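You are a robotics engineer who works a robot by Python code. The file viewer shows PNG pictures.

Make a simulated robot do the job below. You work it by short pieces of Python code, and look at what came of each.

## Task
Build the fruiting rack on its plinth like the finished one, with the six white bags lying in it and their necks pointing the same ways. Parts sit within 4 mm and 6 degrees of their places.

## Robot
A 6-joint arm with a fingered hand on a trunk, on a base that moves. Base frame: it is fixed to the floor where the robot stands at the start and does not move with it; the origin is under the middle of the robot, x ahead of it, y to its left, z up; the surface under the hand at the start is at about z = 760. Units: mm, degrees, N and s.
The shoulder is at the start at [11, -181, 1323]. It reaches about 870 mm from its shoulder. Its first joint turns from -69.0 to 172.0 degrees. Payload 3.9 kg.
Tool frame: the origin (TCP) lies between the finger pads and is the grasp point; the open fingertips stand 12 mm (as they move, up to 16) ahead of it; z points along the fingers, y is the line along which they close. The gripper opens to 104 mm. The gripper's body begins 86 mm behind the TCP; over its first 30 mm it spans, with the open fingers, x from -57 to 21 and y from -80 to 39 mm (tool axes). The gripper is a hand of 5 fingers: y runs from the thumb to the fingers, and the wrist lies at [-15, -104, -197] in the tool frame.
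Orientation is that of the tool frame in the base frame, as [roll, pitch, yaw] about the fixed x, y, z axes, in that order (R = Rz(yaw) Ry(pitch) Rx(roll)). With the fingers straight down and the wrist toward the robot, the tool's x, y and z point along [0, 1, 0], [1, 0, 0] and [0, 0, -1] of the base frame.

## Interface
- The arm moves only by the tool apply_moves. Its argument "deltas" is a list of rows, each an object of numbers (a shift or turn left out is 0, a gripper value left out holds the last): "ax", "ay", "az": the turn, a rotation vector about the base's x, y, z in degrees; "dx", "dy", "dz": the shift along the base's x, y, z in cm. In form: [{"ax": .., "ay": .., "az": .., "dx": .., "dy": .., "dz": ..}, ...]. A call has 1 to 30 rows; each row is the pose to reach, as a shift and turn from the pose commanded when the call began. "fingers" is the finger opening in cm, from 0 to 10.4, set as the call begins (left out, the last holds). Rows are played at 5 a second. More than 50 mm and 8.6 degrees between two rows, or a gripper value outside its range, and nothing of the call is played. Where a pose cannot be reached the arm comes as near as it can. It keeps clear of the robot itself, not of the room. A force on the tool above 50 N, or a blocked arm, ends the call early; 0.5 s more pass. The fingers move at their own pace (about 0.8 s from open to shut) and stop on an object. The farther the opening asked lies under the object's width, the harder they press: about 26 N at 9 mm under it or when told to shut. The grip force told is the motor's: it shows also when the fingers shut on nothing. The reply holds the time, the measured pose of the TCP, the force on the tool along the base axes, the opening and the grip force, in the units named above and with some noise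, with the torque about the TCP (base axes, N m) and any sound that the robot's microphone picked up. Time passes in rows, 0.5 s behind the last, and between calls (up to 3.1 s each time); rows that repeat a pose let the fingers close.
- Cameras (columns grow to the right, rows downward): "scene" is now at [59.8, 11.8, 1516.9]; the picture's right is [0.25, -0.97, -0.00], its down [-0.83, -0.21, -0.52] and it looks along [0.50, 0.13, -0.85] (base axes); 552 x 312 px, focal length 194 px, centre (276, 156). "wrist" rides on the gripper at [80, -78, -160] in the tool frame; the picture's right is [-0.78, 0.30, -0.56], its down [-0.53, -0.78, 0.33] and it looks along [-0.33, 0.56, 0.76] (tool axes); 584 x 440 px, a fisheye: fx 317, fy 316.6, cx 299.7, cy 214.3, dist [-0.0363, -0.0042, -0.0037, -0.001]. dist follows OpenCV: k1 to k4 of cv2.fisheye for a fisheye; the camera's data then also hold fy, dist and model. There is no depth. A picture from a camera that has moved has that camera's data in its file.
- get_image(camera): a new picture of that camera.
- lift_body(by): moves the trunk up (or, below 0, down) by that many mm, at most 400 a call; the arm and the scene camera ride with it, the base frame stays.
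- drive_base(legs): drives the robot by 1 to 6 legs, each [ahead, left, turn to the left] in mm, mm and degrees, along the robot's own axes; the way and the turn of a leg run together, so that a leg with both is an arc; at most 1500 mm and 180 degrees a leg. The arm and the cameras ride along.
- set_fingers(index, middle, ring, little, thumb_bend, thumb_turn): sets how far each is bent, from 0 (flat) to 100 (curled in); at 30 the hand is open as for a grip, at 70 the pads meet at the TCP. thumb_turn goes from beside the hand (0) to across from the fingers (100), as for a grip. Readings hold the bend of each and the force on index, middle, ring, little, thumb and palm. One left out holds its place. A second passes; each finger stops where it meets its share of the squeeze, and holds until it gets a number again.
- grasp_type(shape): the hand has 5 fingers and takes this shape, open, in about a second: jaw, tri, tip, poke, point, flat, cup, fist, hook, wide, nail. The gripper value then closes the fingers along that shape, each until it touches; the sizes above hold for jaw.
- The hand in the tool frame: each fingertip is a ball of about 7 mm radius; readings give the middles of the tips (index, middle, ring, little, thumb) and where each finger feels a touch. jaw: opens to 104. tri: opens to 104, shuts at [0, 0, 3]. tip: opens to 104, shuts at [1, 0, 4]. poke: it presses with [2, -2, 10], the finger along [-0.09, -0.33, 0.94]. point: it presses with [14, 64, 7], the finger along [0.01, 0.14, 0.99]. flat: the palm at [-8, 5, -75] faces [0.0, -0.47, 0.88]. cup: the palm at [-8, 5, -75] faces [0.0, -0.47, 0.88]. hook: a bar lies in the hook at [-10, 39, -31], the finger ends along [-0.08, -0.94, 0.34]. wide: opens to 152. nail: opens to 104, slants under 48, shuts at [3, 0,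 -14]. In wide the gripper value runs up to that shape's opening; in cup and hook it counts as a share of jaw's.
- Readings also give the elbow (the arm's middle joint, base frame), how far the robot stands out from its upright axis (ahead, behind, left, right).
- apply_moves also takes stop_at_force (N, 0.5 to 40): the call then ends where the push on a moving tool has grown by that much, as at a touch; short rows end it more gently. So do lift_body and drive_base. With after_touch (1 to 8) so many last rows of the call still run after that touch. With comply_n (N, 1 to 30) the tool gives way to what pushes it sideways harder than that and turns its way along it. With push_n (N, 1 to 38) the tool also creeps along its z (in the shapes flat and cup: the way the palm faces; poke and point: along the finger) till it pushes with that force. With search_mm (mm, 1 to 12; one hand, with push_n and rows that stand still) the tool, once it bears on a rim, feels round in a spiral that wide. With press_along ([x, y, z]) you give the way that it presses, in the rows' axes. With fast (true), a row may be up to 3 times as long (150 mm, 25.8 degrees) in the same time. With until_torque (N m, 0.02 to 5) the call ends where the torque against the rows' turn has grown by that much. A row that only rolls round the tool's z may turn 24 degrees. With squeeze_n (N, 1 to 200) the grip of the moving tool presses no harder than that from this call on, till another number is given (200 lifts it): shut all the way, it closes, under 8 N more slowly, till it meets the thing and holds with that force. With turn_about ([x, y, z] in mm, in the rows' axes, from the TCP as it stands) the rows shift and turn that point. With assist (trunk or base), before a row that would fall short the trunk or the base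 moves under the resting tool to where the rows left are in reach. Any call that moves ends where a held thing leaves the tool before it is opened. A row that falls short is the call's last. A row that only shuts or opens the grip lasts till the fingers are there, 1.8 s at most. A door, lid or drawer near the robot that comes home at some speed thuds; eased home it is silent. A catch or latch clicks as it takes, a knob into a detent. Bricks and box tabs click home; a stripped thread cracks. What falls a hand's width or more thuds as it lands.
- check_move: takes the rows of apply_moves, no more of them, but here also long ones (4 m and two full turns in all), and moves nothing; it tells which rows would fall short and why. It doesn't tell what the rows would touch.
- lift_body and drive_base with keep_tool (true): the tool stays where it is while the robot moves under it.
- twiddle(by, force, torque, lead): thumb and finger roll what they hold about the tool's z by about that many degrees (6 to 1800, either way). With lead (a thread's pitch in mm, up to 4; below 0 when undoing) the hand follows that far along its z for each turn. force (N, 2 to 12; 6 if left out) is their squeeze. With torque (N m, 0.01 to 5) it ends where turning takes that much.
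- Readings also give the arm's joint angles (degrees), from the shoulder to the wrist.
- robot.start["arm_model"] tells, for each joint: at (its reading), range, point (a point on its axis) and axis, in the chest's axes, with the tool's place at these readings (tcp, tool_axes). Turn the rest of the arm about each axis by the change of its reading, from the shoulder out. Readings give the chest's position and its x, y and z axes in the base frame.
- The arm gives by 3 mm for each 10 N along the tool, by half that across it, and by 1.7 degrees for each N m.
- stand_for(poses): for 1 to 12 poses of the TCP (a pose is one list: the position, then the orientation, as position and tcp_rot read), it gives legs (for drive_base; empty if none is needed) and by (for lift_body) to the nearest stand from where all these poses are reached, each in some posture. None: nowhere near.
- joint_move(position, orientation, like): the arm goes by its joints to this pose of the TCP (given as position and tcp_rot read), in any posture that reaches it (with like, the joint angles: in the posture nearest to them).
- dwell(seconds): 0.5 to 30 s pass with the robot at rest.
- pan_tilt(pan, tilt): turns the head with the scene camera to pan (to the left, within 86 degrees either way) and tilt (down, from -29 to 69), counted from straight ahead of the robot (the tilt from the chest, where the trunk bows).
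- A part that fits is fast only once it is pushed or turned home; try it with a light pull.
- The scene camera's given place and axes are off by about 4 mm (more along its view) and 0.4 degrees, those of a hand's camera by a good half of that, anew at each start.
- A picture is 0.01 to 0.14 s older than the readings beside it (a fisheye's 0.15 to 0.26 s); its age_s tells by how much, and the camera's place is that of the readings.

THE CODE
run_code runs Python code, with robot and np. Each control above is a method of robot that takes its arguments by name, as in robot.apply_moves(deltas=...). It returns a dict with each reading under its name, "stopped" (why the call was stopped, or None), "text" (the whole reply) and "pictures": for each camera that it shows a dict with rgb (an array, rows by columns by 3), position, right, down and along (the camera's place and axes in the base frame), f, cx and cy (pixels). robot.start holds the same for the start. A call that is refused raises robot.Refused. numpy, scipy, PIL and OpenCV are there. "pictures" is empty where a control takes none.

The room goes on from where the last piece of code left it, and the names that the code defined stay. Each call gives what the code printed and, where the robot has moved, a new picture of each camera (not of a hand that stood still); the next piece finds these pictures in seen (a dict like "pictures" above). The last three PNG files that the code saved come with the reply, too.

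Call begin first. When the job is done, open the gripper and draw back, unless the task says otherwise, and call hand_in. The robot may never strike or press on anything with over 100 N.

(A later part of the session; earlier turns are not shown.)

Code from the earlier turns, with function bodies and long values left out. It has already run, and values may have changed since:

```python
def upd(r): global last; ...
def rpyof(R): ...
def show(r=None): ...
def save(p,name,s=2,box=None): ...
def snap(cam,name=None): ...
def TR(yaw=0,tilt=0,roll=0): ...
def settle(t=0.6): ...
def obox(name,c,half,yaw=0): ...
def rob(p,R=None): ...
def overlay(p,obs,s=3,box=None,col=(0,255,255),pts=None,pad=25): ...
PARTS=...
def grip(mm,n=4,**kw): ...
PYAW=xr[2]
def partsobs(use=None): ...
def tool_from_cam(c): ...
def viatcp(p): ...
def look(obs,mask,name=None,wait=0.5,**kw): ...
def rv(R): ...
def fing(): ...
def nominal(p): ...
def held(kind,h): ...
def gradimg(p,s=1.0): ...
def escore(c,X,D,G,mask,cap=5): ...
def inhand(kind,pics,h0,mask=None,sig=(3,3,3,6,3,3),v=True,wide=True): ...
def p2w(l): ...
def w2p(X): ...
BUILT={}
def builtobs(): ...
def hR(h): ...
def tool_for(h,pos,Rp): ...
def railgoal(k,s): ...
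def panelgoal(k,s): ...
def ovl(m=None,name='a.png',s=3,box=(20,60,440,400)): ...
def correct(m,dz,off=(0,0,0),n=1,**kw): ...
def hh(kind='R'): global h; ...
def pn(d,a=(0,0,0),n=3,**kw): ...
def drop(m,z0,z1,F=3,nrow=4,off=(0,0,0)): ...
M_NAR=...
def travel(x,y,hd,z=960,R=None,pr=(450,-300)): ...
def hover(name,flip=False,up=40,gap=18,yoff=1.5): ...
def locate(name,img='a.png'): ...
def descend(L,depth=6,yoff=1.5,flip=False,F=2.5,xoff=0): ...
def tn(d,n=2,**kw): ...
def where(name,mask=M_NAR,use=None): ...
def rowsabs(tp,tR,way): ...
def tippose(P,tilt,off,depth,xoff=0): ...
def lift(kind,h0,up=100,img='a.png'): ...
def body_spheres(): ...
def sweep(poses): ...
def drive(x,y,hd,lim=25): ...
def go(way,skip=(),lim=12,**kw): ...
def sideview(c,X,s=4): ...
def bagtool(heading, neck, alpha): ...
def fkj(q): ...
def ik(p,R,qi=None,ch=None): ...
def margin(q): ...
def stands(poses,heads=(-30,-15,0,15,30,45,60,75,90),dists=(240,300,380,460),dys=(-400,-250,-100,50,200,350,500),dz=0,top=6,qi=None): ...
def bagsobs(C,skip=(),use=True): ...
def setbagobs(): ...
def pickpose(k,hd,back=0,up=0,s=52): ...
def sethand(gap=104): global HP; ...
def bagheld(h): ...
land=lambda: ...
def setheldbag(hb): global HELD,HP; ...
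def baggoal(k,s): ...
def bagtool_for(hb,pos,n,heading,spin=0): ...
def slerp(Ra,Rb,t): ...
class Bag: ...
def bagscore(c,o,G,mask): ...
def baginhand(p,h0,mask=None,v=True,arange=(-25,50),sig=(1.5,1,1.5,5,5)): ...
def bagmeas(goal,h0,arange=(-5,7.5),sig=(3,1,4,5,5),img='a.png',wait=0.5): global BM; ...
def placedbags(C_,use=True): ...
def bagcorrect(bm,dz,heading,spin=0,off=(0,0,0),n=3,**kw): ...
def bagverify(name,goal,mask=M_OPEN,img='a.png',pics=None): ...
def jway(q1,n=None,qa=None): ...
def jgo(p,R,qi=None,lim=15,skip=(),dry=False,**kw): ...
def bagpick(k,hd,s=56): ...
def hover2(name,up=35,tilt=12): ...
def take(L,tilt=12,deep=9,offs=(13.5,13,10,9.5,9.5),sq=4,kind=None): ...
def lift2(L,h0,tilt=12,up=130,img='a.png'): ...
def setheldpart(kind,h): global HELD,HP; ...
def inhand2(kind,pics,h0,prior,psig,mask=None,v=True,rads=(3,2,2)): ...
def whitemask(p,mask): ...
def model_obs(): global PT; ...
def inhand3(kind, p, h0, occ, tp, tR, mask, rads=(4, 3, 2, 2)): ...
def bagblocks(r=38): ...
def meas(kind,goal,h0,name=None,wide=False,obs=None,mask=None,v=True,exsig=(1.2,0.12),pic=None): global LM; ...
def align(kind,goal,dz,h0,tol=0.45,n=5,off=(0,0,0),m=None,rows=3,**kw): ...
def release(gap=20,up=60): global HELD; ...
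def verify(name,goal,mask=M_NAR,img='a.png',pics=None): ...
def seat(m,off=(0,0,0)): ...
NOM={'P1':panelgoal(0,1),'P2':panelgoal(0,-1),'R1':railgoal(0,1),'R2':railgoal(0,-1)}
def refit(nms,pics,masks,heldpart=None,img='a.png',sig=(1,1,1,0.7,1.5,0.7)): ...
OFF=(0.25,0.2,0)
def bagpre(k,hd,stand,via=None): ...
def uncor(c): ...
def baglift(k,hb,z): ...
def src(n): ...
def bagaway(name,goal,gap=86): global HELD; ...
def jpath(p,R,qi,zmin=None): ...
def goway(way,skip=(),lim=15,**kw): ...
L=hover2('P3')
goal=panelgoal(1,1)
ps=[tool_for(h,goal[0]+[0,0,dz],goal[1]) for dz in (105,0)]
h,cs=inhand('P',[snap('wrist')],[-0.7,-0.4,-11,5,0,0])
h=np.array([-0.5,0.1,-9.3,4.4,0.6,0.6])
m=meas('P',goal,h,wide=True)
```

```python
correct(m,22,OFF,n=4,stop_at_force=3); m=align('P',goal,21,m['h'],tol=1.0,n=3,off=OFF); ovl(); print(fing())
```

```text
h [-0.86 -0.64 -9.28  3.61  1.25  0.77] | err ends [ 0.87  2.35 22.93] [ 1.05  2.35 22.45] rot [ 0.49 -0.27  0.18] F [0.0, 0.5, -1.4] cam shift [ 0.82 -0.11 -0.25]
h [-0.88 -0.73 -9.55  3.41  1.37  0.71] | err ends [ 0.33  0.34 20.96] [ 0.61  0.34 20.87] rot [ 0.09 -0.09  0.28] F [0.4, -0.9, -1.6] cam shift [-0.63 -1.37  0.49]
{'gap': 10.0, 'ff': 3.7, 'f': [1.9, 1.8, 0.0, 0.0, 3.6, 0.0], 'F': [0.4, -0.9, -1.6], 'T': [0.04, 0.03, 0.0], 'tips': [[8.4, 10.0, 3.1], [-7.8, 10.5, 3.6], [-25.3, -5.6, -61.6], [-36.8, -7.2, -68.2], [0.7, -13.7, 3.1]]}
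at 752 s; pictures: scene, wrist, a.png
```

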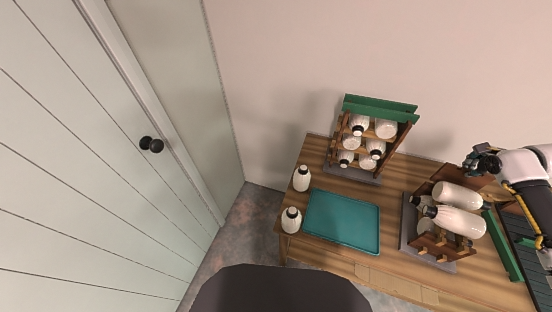

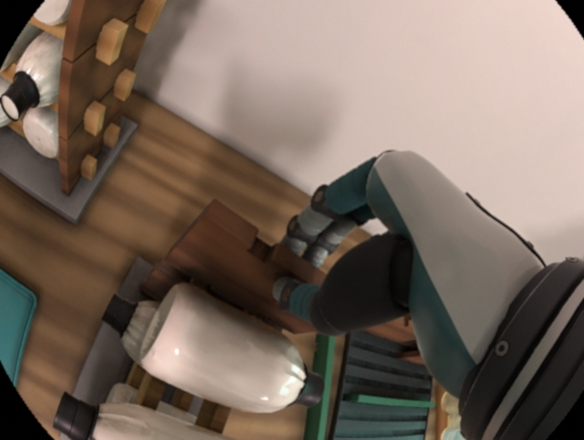

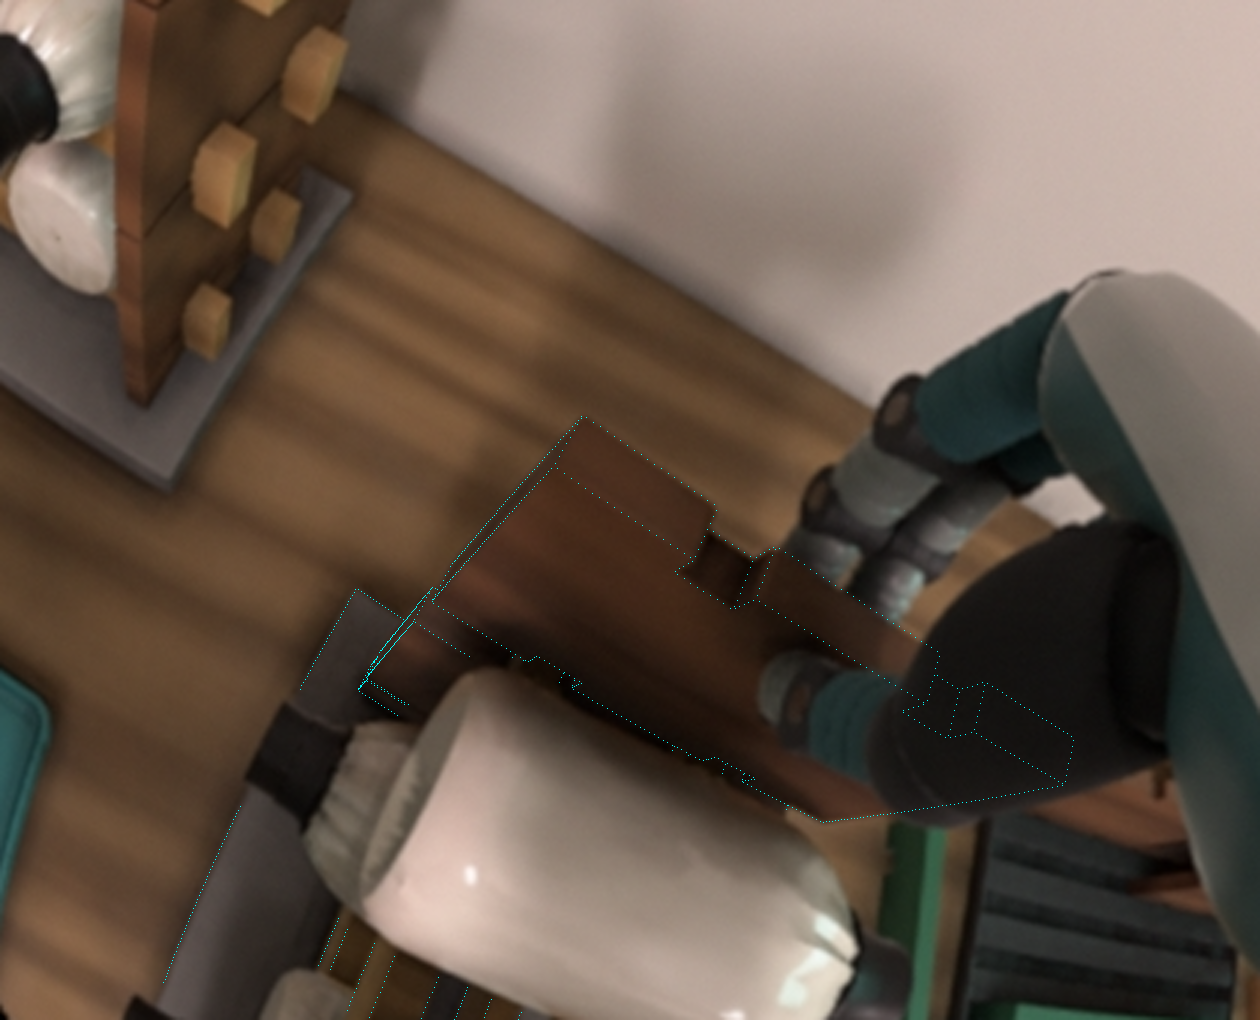

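```python
m=seat(m,OFF); ovl()
```

```text
drop: free []
h [-0.9  -0.71 -9.52  3.13  1.39  0.68] | err ends [ 0.1  -0.43 10.53] [-0.07 -0.43 10.58] rot [-0.05  0.09 -0.18] F [0.3, 0.7, -1.2] cam shift [-0.39 -1.74 -0.76]
drop: stopped in row 6: the force on the tool  []
h [-0.95 -0.62 -9.67  2.92  1.43  0.84] | err ends [0.69 0.57 1.58] [0.27 0.58 1.68] rot [-0.1  -0.05 -0.43] F [1.0, 0.0, -0.1] cam shift [-0.35 -0.22 -1.13]
h [ -1.    -0.54 -10.08   3.14   1.51   0.8 ] | err ends [0.97 0.48 1.12] [0.7  0.48 1.1 ] rot [ 0.02  0.04 -0.28] F [-1.1, 0.4, 3.4] cam shift [-0.09 -0.16  0.14]
{'gap': 9.7, 'ff': 3.4, 'f': [1.9, 2.0, 0.1, 0.1, 4.2, 0.0], 'F': [-1.1, 0.4, 3.4], 'T': [0.02, 0.01, 0.0], 'tips': [[8.8, 10.0, 3.2], [-7.8, 10.5, 3.6], [-25.3, -5.6, -61.6], [-36.8, -7.2, -68.2], [0.7, -13.7, 3.1]]}
at 758 s; pictures: scene, wrist, a.png
```

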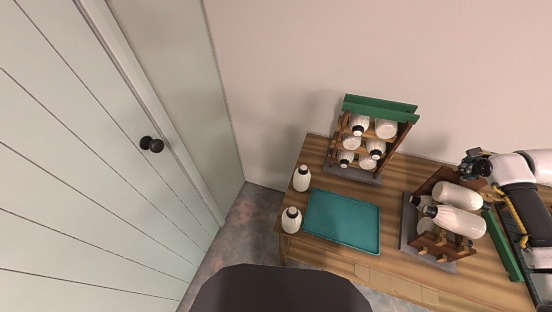

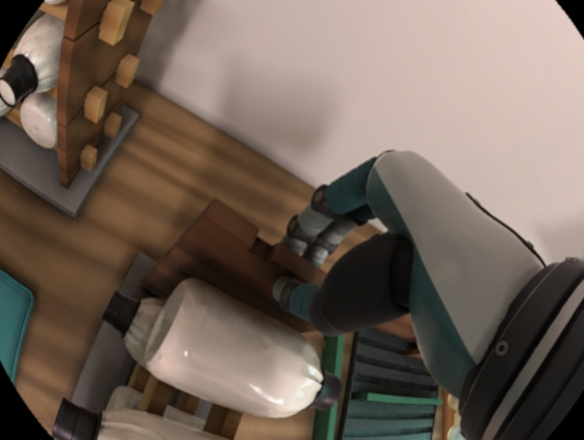

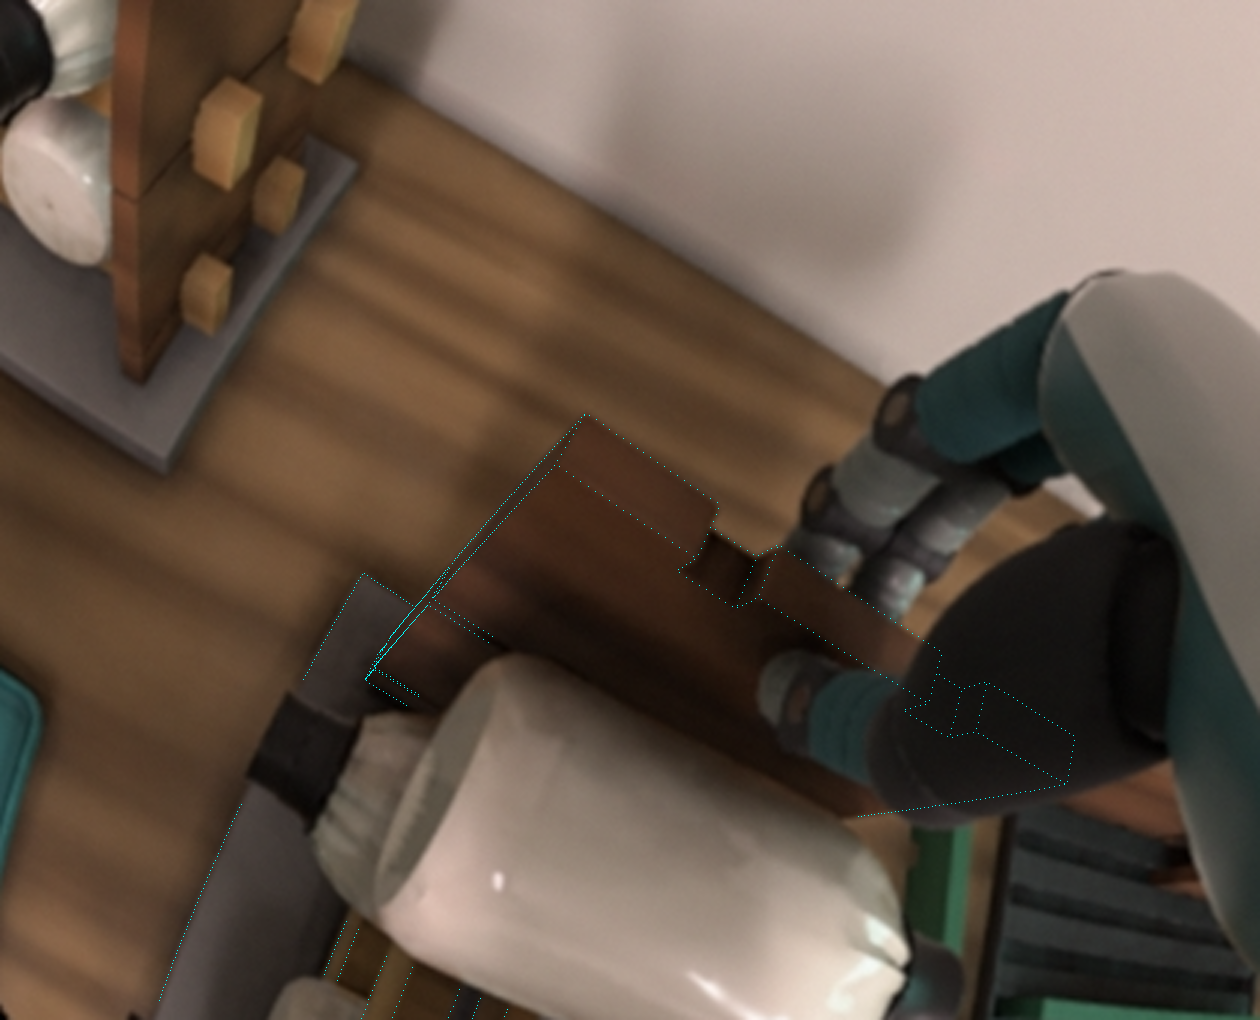

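```python
release(); BUILT['P3']=NOM['P3']=goal; verify('P3',goal); pv2=snap('wrist')
```

```text
{'gap': 20.3, 'ff': 0.0, 'f': [0.1, 0.0, 0.0, 0.0, 0.0, 0.1], 'F': [0.0, 0.2, 0.0], 'T': [-0.02, -0.02, 0.0], 'tips': [[9.3, 16.3, 3.8], [-7.7, 17.5, 4.2], [-24.9, -6.9, -56.2], [-36.3, -8.4, -62.0], [1.2, -17.9, 3.0]]}
verify P3 [-0.26  0.7   1.66 -0.   -0.62 -0.25]
at 762 s; pictures: scene, wrist, a.png
```

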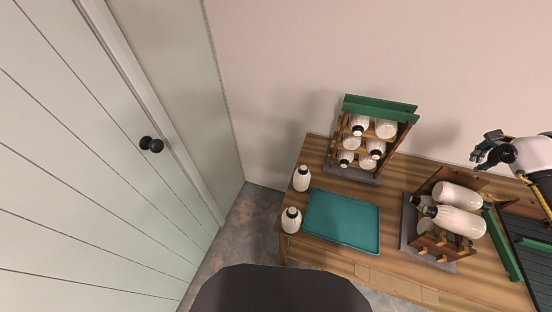

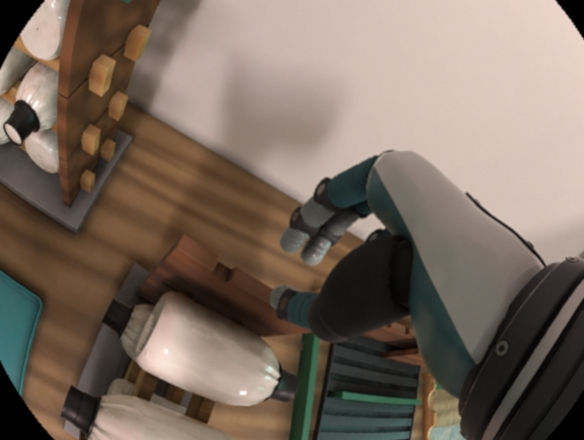

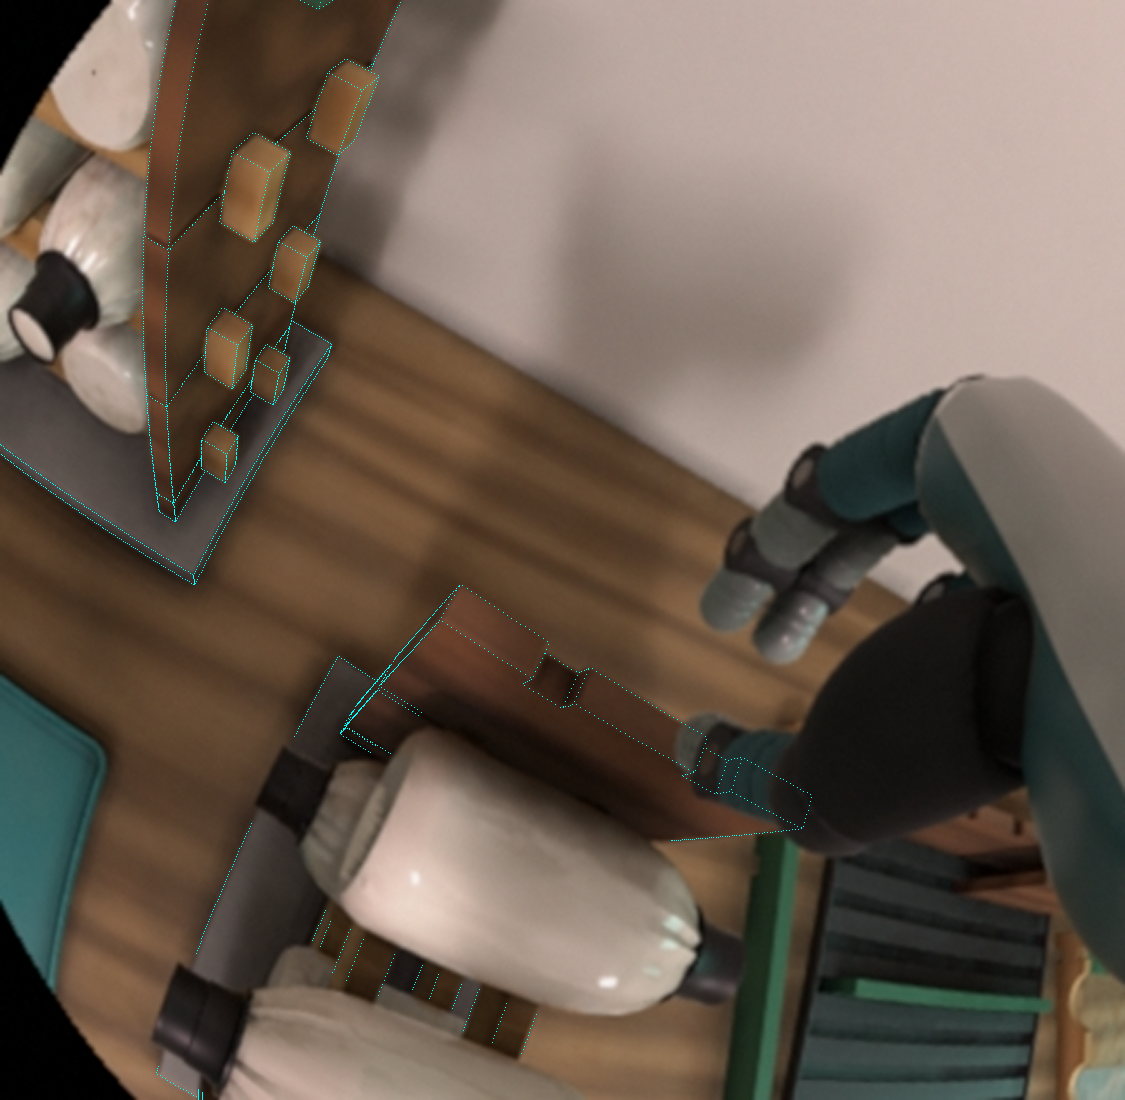

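```python
bagverify('B3',BUILT['B3'],mask=M_NAR,pics=[pv2],img=None)
obox('builtP1',p2w([0,0,168]),[106,65,48],PYAW)
go(rob((500,-400,1100),TR(-5,10))); grip(18,3,squeeze_n=4); sethand(18)
drive(-60,40,20)
L=hover2('P5'); show()
```

```text
bagverify B3 [-0.31  0.66 -1.39  0.26  0.26]
plan [ 442.  258. 1100.] q [ 14.  49.   0. 117.  37. -78.  25.] ikerr 0 {'model': (31, 5), 'builtP1': (46, 4)} every row is in reach
drive clearance [35, 35]
base [-58.5  40.8  20. ]
plan [ 610. -242.  894.] q [ 12.  34.   0.  80.  26. -45.  10.] ikerr 0 {} every row is in reach
locate P5 [-0.39  0.49  0.04 -0.29] tool [ 609.48 -242.59  894.66] read [ 609.1 -242.7  894.8]
t 773.9 pos [609.1, -242.7, 894.8] rot [168.1, 0.0, 97.7] F [0.0, -0.2, 1.1] T [0.01, 0.01, -0.01] gap 20.1 ff 0.1 [0.0, 0.0, 0.1, 0.0, 0.1, 0.0] stop None
   q [11.4, 34.7, 0.0, 81.7, 25.7, -46.0, 10.7] elbow [154.3, -277.2, 1061.7] base [-58.5, 40.8, 20.0] trunk [-425.0, 32.0]
at 774 s; pictures: scene, wrist, a.png
```

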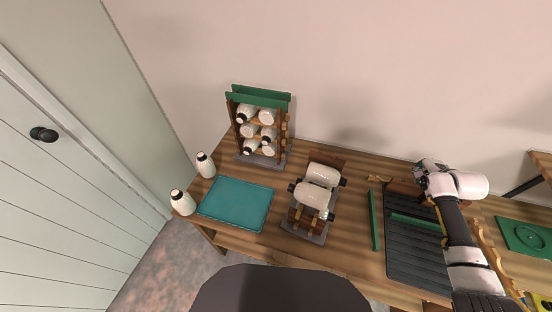

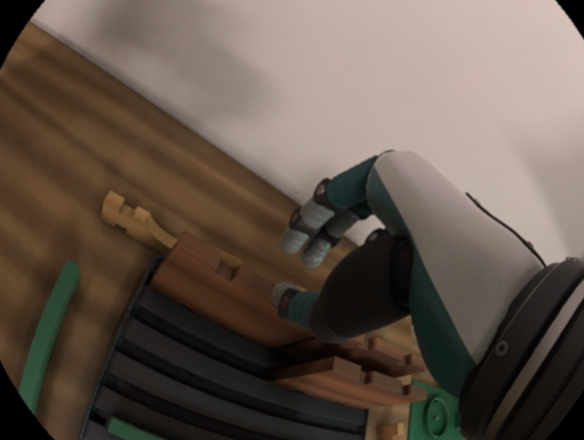

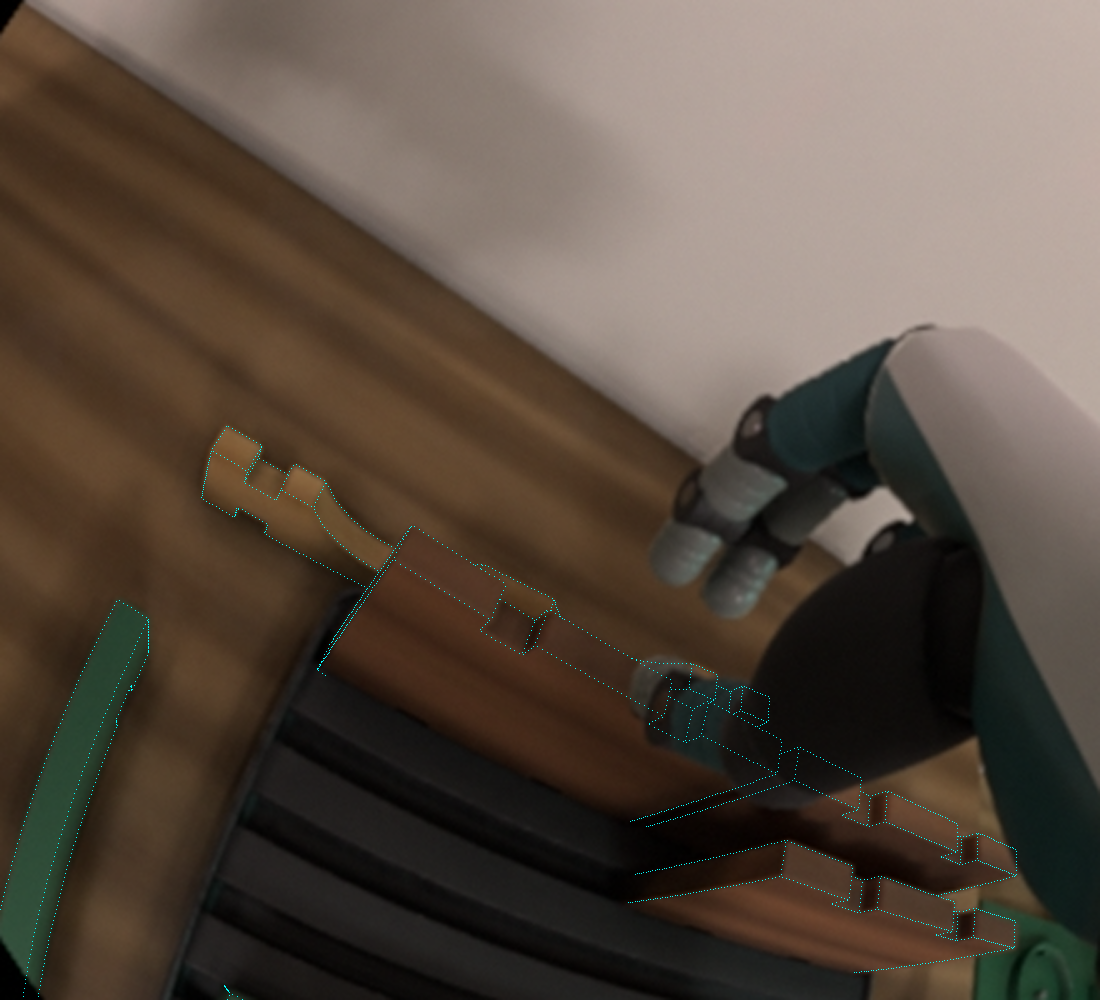

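```python
h=take(L,offs=(13.5,12,8,7,7),deep=10)
upd(robot.set_fingers(index=75,middle=75)); print(fing())
h=lift2(L,h,up=130); show()
go(rob((480,-380,1130),TR(-10,0))); settle(); h,cs=inhand('P',[snap('wrist')],[-0.7,-0.4,-9.5,4,0,0]); save(overlay(cs[0],[held('P',h)],3),'a.png',1)
```

```text
take: free [603.9, -243.8, 849.9] [ 602.92 -242.13  849.05] [0.3, -0.4, 0.0] [0.0, 0.0, 0.1, 0.1, 0.0, 0.0] None
free [606.9, -240.3, 850.4] [-0.1, 0.1, 0.1] [1.0, 2.1, 0.1, 0.0, 3.1, 0.0] [[7.8, 4.8, 3.1], [-8.2, 5.3, 3.6], None, None, [0.5, -7.4, 2.8]]
{'gap': 10.1, 'ff': 3.7, 'f': [1.1, 2.1, 0.1, 0.0, 3.3, 0.0], 'F': [1.1, -0.4, -0.4], 'T': [-0.06, -0.02, 0.02], 'tips': [[8.8, 11.1, 3.2], [-8.3, 10.0, 4.2], [-25.1, -6.3, -61.9], [-36.1, -6.6, -67.2], [-0.1, -14.5, 3.3]]} [[9.2, 4.5, 2.5], [-9.1, 5.8, 2.2], None, None, [0.1, -7.0, 2.4]]
inhand 736 [  0.6   -1.61 -13.85   5.16  -0.76   0.23]
inhand 706 [  1.58  -1.43 -13.58   5.19  -1.44   0.54]
inhand 671 [  0.95  -3.36 -10.57   1.41  -1.03   4.37]
{'gap': 10.4, 'ff': 3.3, 'f': [1.8, 1.2, 0.0, 0.0, 3.2, 0.0], 'F': [0.6, -0.7, 0.2], 'T': [-0.01, 0.05, 0.0], 'tips': [[7.8, 10.6, 2.8], [-9.0, 10.7, 4.1], [-24.9, -4.6, -63.3], [-36.2, -6.3, -67.6], [0.7, -12.6, 2.4]]}
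lift None [-0.1, -0.5, -1.0]
inhand 786 [-0.68  1.18 -8.6   5.5   0.23 -0.6 ]
inhand 785 [-0.71  1.32 -8.33  5.55  0.26 -0.62]
inhand 785 [-0.7   1.26 -8.43  5.53  0.25 -0.6 ]
{'gap': 10.4, 'ff': 3.3, 'f': [1.7, 1.3, 0.0, 0.1, 3.0, 0.0], 'F': [-0.6, 0.0, -1.4], 'T': [0.0, -0.01, 0.02], 'tips': [[7.6, 10.3, 3.2], [-9.0, 10.7, 4.1], [-24.9, -4.6, -63.3], [-36.2, -6.3, -67.6], [0.7, -12.6, 2.4]]}
t 784.1 pos [591.8, -244.4, 980.9] rot [-180.0, 0.0, 97.2] F [-0.6, 0.0, -1.4] T [0.0, -0.01, 0.02] gap 10.4 ff 3.3 [1.7, 1.3, 0.0, 0.1, 3.0, 0.0] stop None
   q [18.3, 41.0, 0.0, 91.2, 32.5, -72.9, 13.4] elbow [187.0, -295.3, 1095.3] base [-58.5, 40.8, 20.0] trunk [-425.0, 32.0]
plan [ 523. -152. 1130.] q [  27.   38.    0.  118.   32. -104.   24.] ikerr 0 {} every row is in reach
inhand 748 [-0.62  1.17 -8.34  4.84  0.09 -0.76]
inhand 708 [  0.76  -3.78 -11.73  -0.54  -1.94   4.26]
inhand 698 [-0.74  0.68 -7.87  0.41 -0.78  0.71]
at 786 s; pictures: scene, wrist, a.png
```

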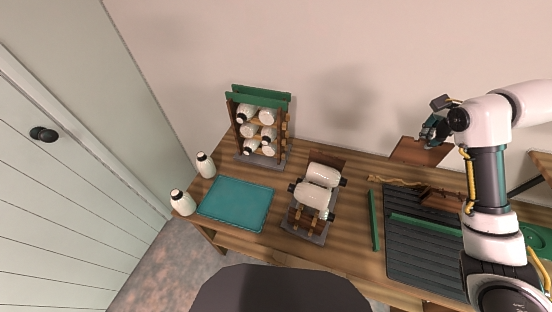

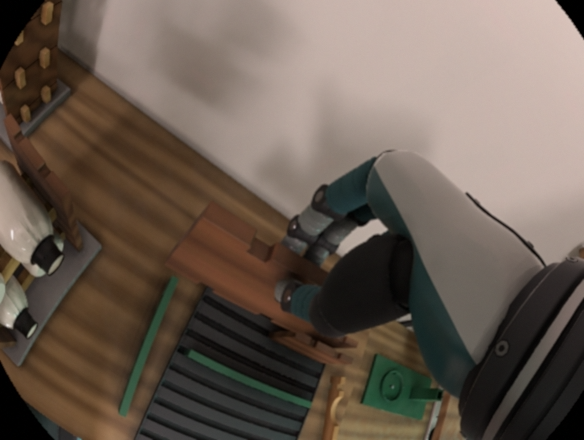

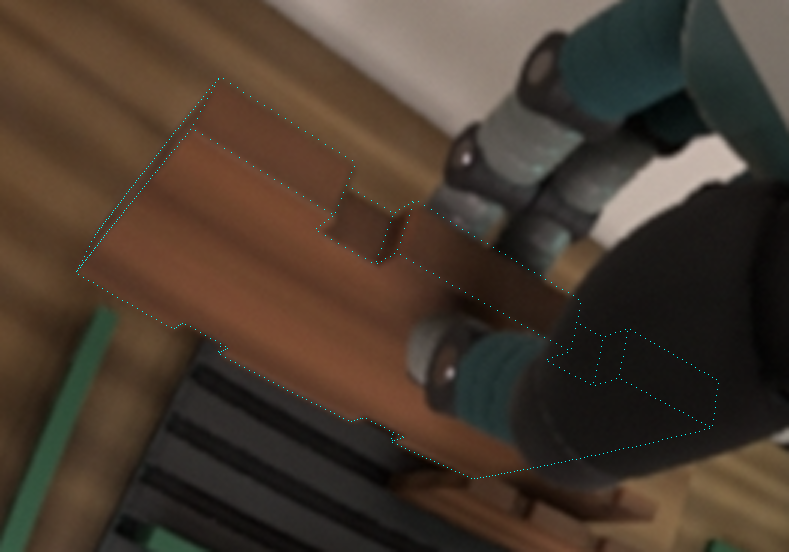

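```python
print(h); h=np.array([-0.4,0.4,-9.5,4.6,0.1,-0.6]); HPR=np.r_[h[:3],5,0,0]
goal=panelgoal(1,-1)
ps=[tool_for(h,goal[0]+[0,0,dz],goal[1]) for dz in (105,0)]
res=stands(ps,heads=(0,10,20,30),dists=(300,380,460,540),dys=(300,350,400,450,500),top=6)
```

```text
[-0.62  1.17 -8.34  4.84  0.09 -0.76]
  43 (-408, 487, 20) [[33, 53, 75, 42, -72, 7], [27, 48, 68, 40, -59, 4]]
  41 (-341, 587, 10) [[38, 51, 70, 47, -74, -6], [32, 46, 63, 46, -61, -11]]
  39 (-334, 537, 10) [[32, 49, 82, 44, -76, 3], [25, 44, 76, 41, -63, -1]]
  39 (-401, 437, 20) [[31, 49, 84, 37, -76, 13], [24, 44, 77, 33, -63, 11]]
  36 (-260, 587, 0) [[34, 45, 86, 46, -79, -3], [26, 41, 79, 44, -66, -8]]
  35 (-327, 487, 10) [[30, 46, 91, 39, -80, 10], [22, 41, 85, 35, -66, 7]]
at 786 s; pictures: none, as the robot has not moved
```

```python
drive(-330,510,11)
go(tool_for(h,goal[0]+[0,0,110],goal[1]))
m=meas('P',goal,h,wide=True); ovl(); show()
```

```text
drive clearance [44, 44]
base [-335.1  515.3   10.9]
plan [ 291.   87. 1098.] q [ 30.  50.   0.  88.  43. -77.   8.] ikerr 0 {'builtB1': (36, 20), 'builtP1': (13, 20)} every row is in reach
h [-0.52 -0.26 -9.68  3.74  0.12 -1.15] | err ends [ -0.22   0.26 108.23] [  0.29   0.26 108.18] rot [ 0.06 -0.98  0.52] F [-0.1, -0.5, -0.2] cam shift [-0.38 -0.86 -0.85]
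t 793.5 pos [290.1, 88.4, 1097.2] rot [175.4, 0.0, 90.1] F [-0.1, -0.5, -0.2] T [0.01, 0.01, 0.02] gap 10.3 ff 2.4 [1.7, 1.3, 0.0, 0.0, 2.9, 0.0] stop None
   q [29.1, 50.6, 0.0, 89.5, 43.1, -77.5, 9.2] elbow [-115.7, 111.0, 1155.6] base [-335.1, 515.3, 10.9] trunk [-425.0, 32.0]
at 794 s; pictures: scene, wrist, a.png
```

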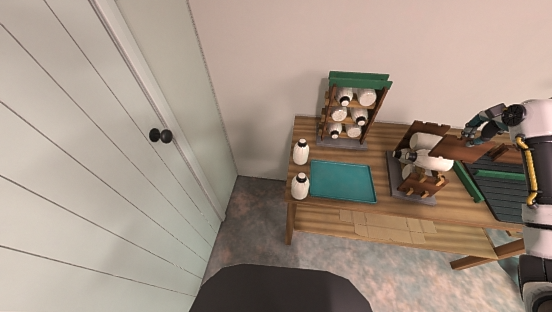

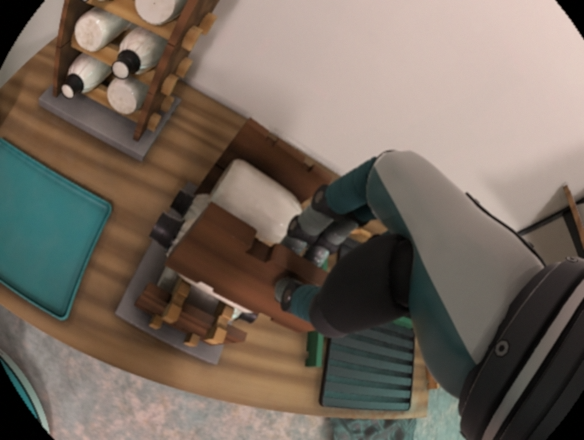

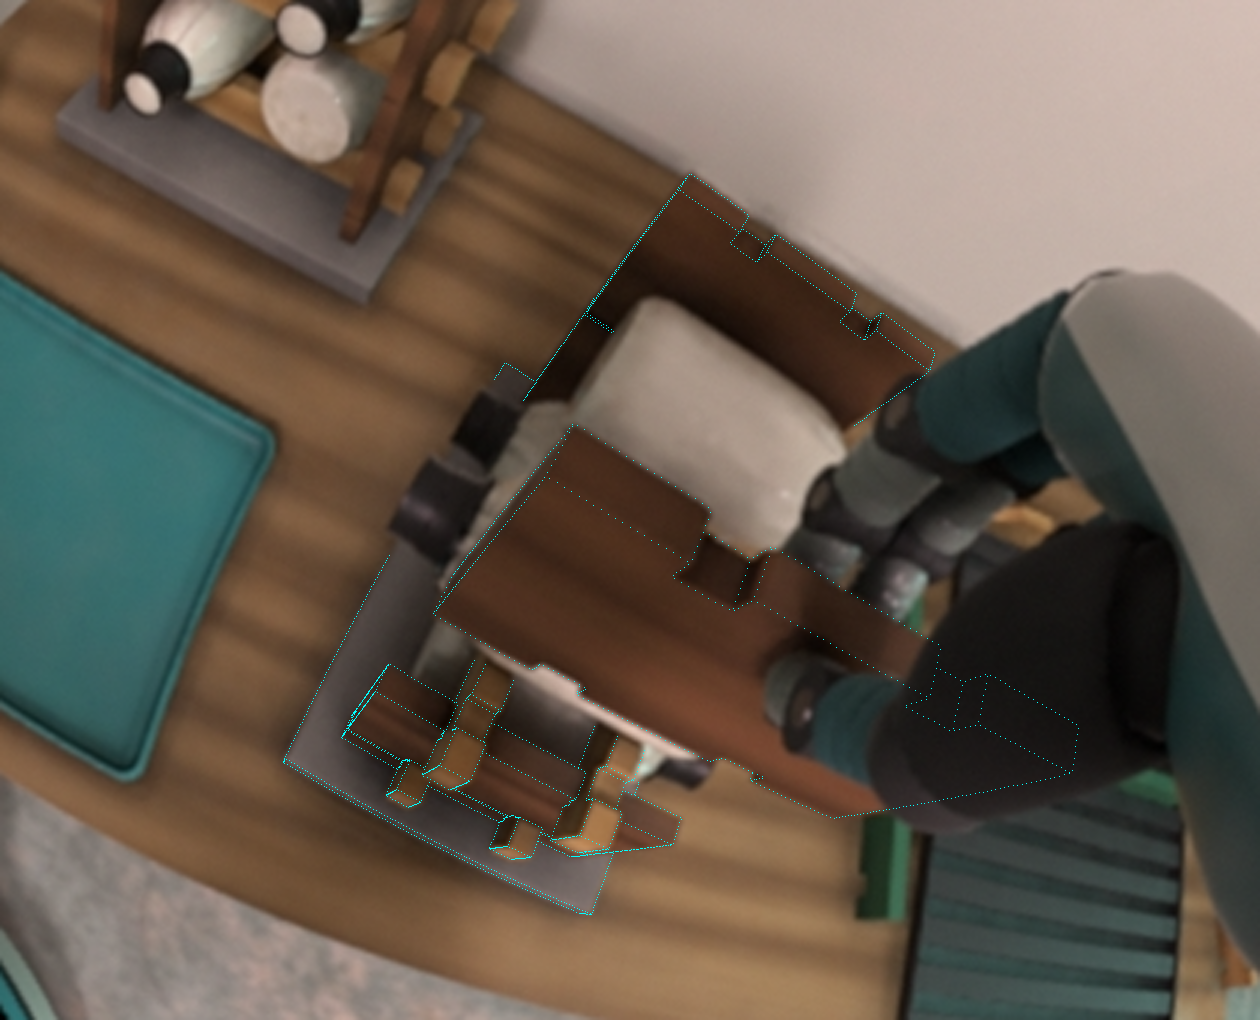

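```python
correct(m,22,OFF,n=4,stop_at_force=3); m=align('P',goal,21,m['h'],tol=1.0,n=3,off=OFF); m=seat(m,OFF); ovl()
```

```text
h [-0.42  0.05 -9.41  4.11  0.14 -1.34] | err ends [-0.37  0.48 22.11] [-0.44  0.48 22.1 ] rot [ 0.01  0.39 -0.07] F [0.9, -0.3, -0.9] cam shift [-0.96 -0.55 -1.11]
drop: free []
h [-0.45  0.08 -9.28  4.18  0.02 -1.28] | err ends [ 0.78  0.66 10.18] [ 0.63  0.66 10.11] rot [ 0.07 -0.02 -0.15] F [-0.6, 0.7, -0.7] cam shift [-0.37  0.3  -1.23]
drop: stopped in row 6: the force on the tool  []
h [-0.72  0.44 -8.69  4.58  1.13 -1.57] | err ends [-0.64  0.82  0.35] [-0.23  0.83 -0.64] rot [1.   0.47 0.43] F [0.0, 0.0, -0.1] cam shift [-0.52 -0.95 -1.28]
{'gap': 10.0, 'ff': 3.6, 'f': [1.9, 1.2, 0.0, 0.1, 3.1, 0.0], 'F': [0.0, 0.0, -0.1], 'T': [0.01, 0.03, 0.01], 'tips': [[7.6, 10.3, 3.2], [-9.0, 10.7, 4.1], [-24.9, -4.6, -63.3], [-36.2, -6.3, -67.6], [0.7, -12.6, 2.4]]}
at 802 s; pictures: scene, wrist, a.png
```

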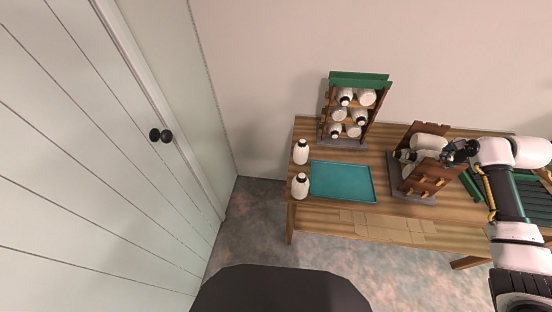

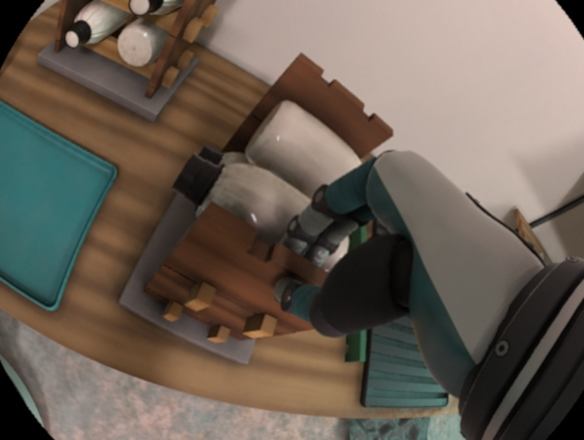

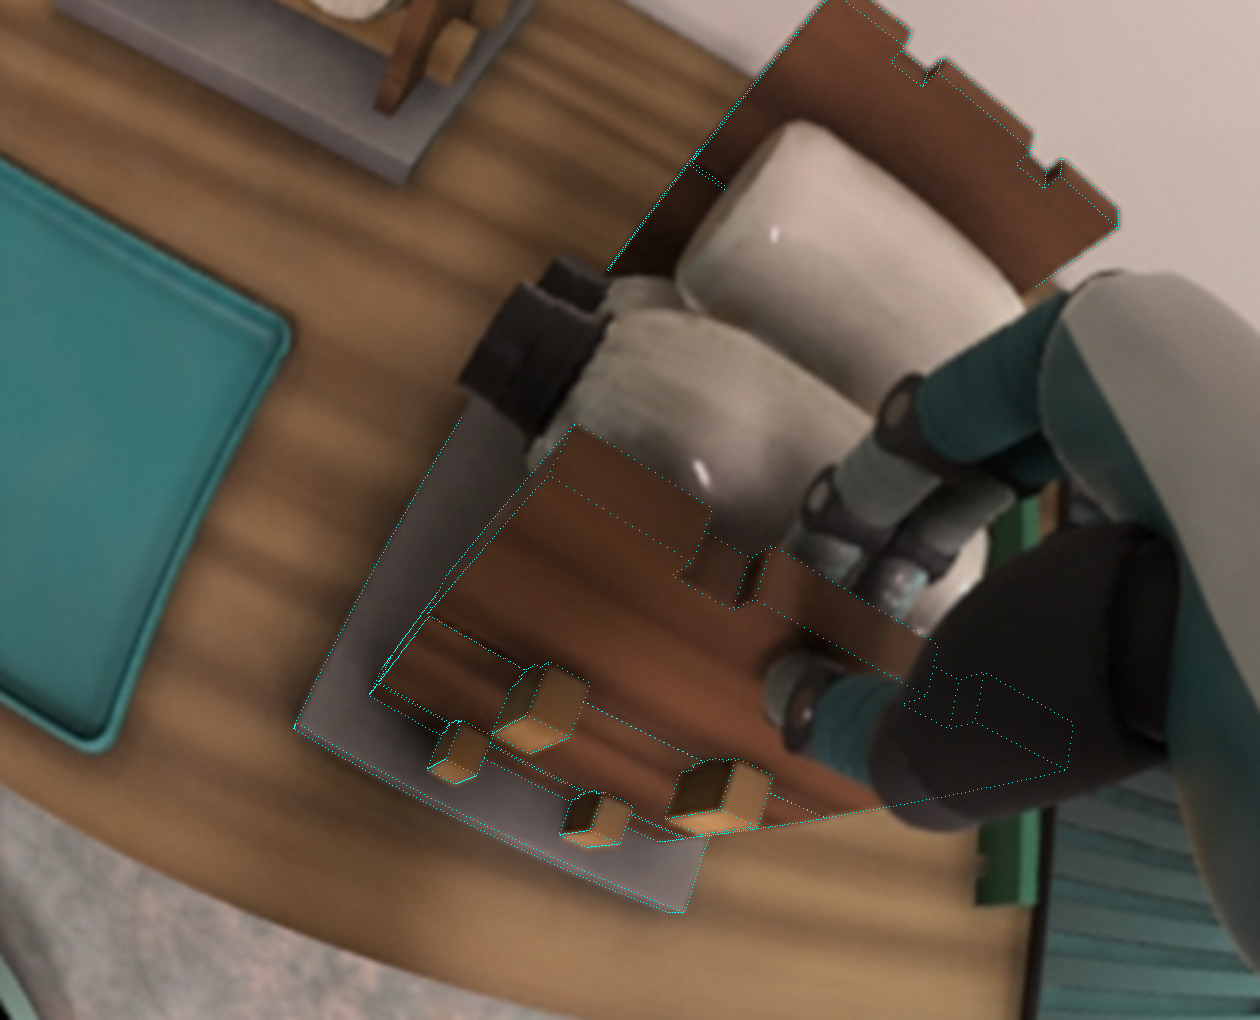

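```python
pn((0,0,-1.5),n=2); print(fing()); m=meas('P',goal,m['h'])
release(); BUILT['P5']=NOM['P5']=goal; verify('P5',goal); pv3=snap('wrist')
```

```text
{'gap': 10.0, 'ff': 3.6, 'f': [1.8, 1.5, 0.0, 0.0, 3.2, 0.0], 'F': [-0.2, 0.7, 1.1], 'T': [0.03, -0.01, 0.02], 'tips': [[7.6, 10.3, 3.2], [-9.0, 10.7, 4.1], [-24.9, -4.6, -63.3], [-36.2, -6.3, -67.6], [0.7, -12.6, 2.4]]}
h [-0.56  0.6  -9.03  4.69  0.76 -1.44] | err ends [-0.29  0.31 -0.39] [ 0.02  0.31 -1.06] rot [0.68 0.53 0.32] F [0.4, 0.4, 1.3] cam shift [-1.27 -0.41 -0.3 ]
{'gap': 19.0, 'ff': 0.0, 'f': [0.0, 0.0, 0.1, 0.1, 0.0, 0.0], 'F': [-0.3, 0.3, -0.3], 'T': [-0.03, 0.0, 0.0], 'tips': [[7.7, 17.3, 4.0], [-9.0, 17.5, 4.3], [-25.3, -6.9, -54.7], [-37.1, -8.2, -63.7], [0.2, -17.3, 2.9]]}
verify P5 [ 0.86 -0.24 -0.84  0.4   0.7   0.28]
at 808 s; pictures: scene, wrist, a.png
```

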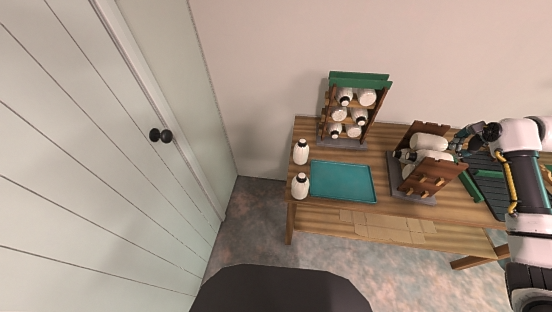

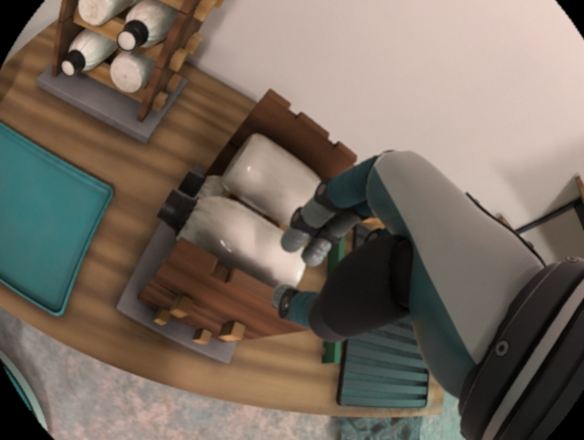

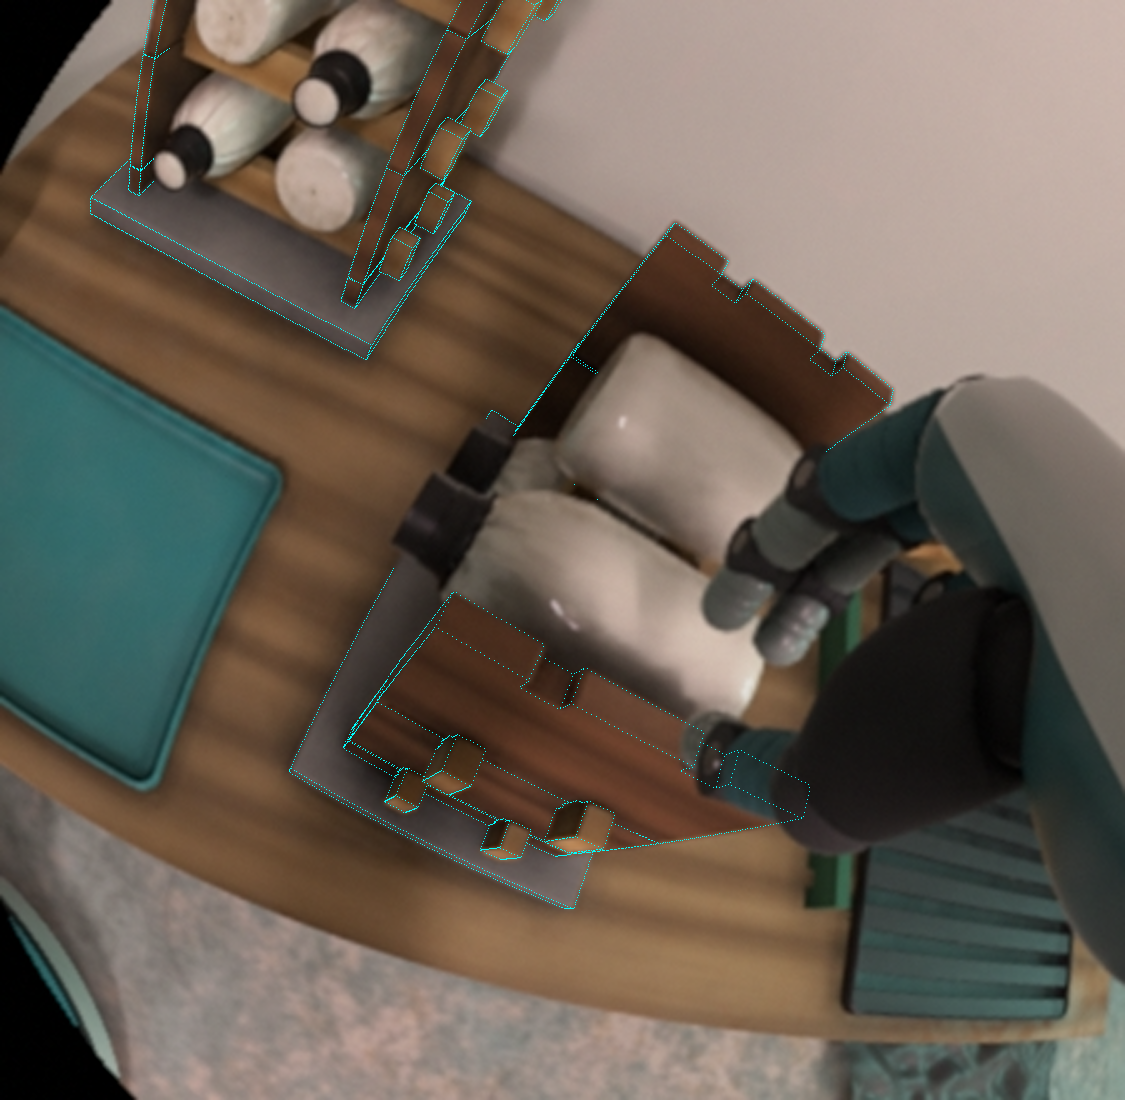

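```python
bagverify('B4',BUILT['B4'],mask=M_NAR,pics=[pv3],img=None)
obox('panels',[614,-378,810],[24,67,50],7.6)
P=PARTS['R5']; ps=[(np.array([P[0],P[1],z]),TR(P[3]-90)) for z in (835,788,900)]
res=stands(ps,heads=(0,10,20,30,40),dists=(240,270,300,380),dys=(100,200,280,350,420),top=6)
g=railgoal(2,1); print(g[0],rpyof(g[1]))
hr=np.array([0,0,-7,5,0,0.])
ps=[tool_for(hr,railgoal(2,s)[0]+[0,0,dz],g[1]) for s in (1,-1) for dz in (70,0)]; print(rpyof(ps[0][1]))
res=stands(ps,heads=(15,30,45,60,75,90),dists=(240,300,380,460),dys=(-400,-300,-200,-100,0,100,200),top=6)
```

```text
bagverify B4 [-0.24  0.19  0.08  0.52  0.49]
  43 (-36, -20, 40) [[-3, 48, 75, 36, -42, 22], [3, 42, 65, 35, -38, 15], [-10, 59, 86, 40, -45, 33]]
  36 (-23, -120, 40) [[5, 35, 79, 20, -53, 26], [8, 31, 69, 18, -45, 22], [3, 42, 90, 24, -61, 31]]
  35 (-53, -120, 40) [[13, 34, 70, 22, -51, 20], [16, 30, 59, 20, -43, 16], [11, 40, 82, 25, -60, 25]]
  33 (-36, -20, 30) [[17, 33, 67, 29, -50, 5], [20, 30, 55, 29, -43, -1], [15, 39, 78, 31, -60, 11]]
  32 (-47, 60, 40) [[-5, 55, 66, 53, -35, 10], [4, 48, 54, 54, -33, -2], [-19, 69, 79, 57, -32, 26]]
  31 (-67, -20, 40) [[7, 45, 65, 38, -44, 13], [13, 40, 53, 38, -38, 4], [1, 54, 77, 42, -49, 22]]
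[ 389.8   116.15 1015.78] [   0.      0.   -179.27]
[ 175.      0.   -179.27]
  36 (-287, 189, 45) [[17, 72, 80, 104, -79, -55], [15, 66, 76, 99, -77, -61], [5, 83, 74, 120, -74, -66], [7, 74, 71, 111, -74, -69]]
  34 (-219, -311, 75) [[40, 41, 76, 53, -81, -23], [35, 39, 72, 53, -73, -27], [26, 55, 89, 66, -75, -16], [21, 51, 85, 64, -68, -21]]
  34 (-246, -111, 60) [[28, 51, 92, 71, -81, -26], [23, 47, 88, 69, -75, -31], [12, 70, 97, 89, -66, -25], [9, 62, 93, 83, -63, -31]]
  31 (-138, -311, 75) [[31, 39, 96, 49, -84, -9], [25, 36, 92, 47, -75, -13], [16, 55, 107, 61, -73, 0], [11, 49, 103, 56, -67, -5]]
  28 (-273, 89, 45) [[29, 55, 86, 84, -87, -43], [24, 51, 82, 81, -82, -49], [20, 67, 86, 97, -80, -48], [16, 61, 82, 93, -76, -54]]
  26 (-233, -211, 60) [[44, 30, 79, 50, -89, -30], [39, 29, 74, 50, -81, -35], [34, 41, 89, 61, -86, -26], [29, 38, 85, 60, -79, -31]]
at 808 s; pictures: none, as the robot has not moved
```

```python
go(rob((500,-400,1110),TR(-10,10))); grip(24,3,squeeze_n=4); sethand(24)
drive(-36,-20,36)
P=PARTS['R5']; R=TR(P[3]-90)
go([([P[0]-20,P[1],960],R),([P[0],P[1],P[2]+40],R)],skip=('table',),lim=10); L=locate('R5'); show()
```

```text
plan [ 232.  217. 1110.] q [ 16.  45.   0. 119.  31. -84.  28.] ikerr 0 {'builtP1': (55, 0)} every row is in reach
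drive clearance [97, 39]
base [-34.1 -18.5  36. ]
plan [ 657. -220.  835.] q [  4.  43.   0.  74.  33. -47.  16.] ikerr 0 {} every row is in reach
locate R5 [-0.16 -0.   -0.05  0.08] tool [ 656.17 -220.29  834.64] read [ 656.9 -220.9  835. ]
t 820.9 pos [656.9, -220.9, 835.0] rot [-179.8, 0.0, 103.5] F [-0.7, -0.4, -0.5] T [0.0, 0.0, -0.01] gap 23.8 ff 0.1 [0.0, 0.1, 0.0, 0.0, 0.0, 0.0] stop None
   q [4.0, 42.8, 0.0, 75.4, 32.6, -47.4, 17.1] elbow [253.4, -316.9, 1085.4] base [-34.1, -18.5, 36.0] trunk [-425.0, 32.0]
at 821 s; pictures: scene, wrist, a.png
```

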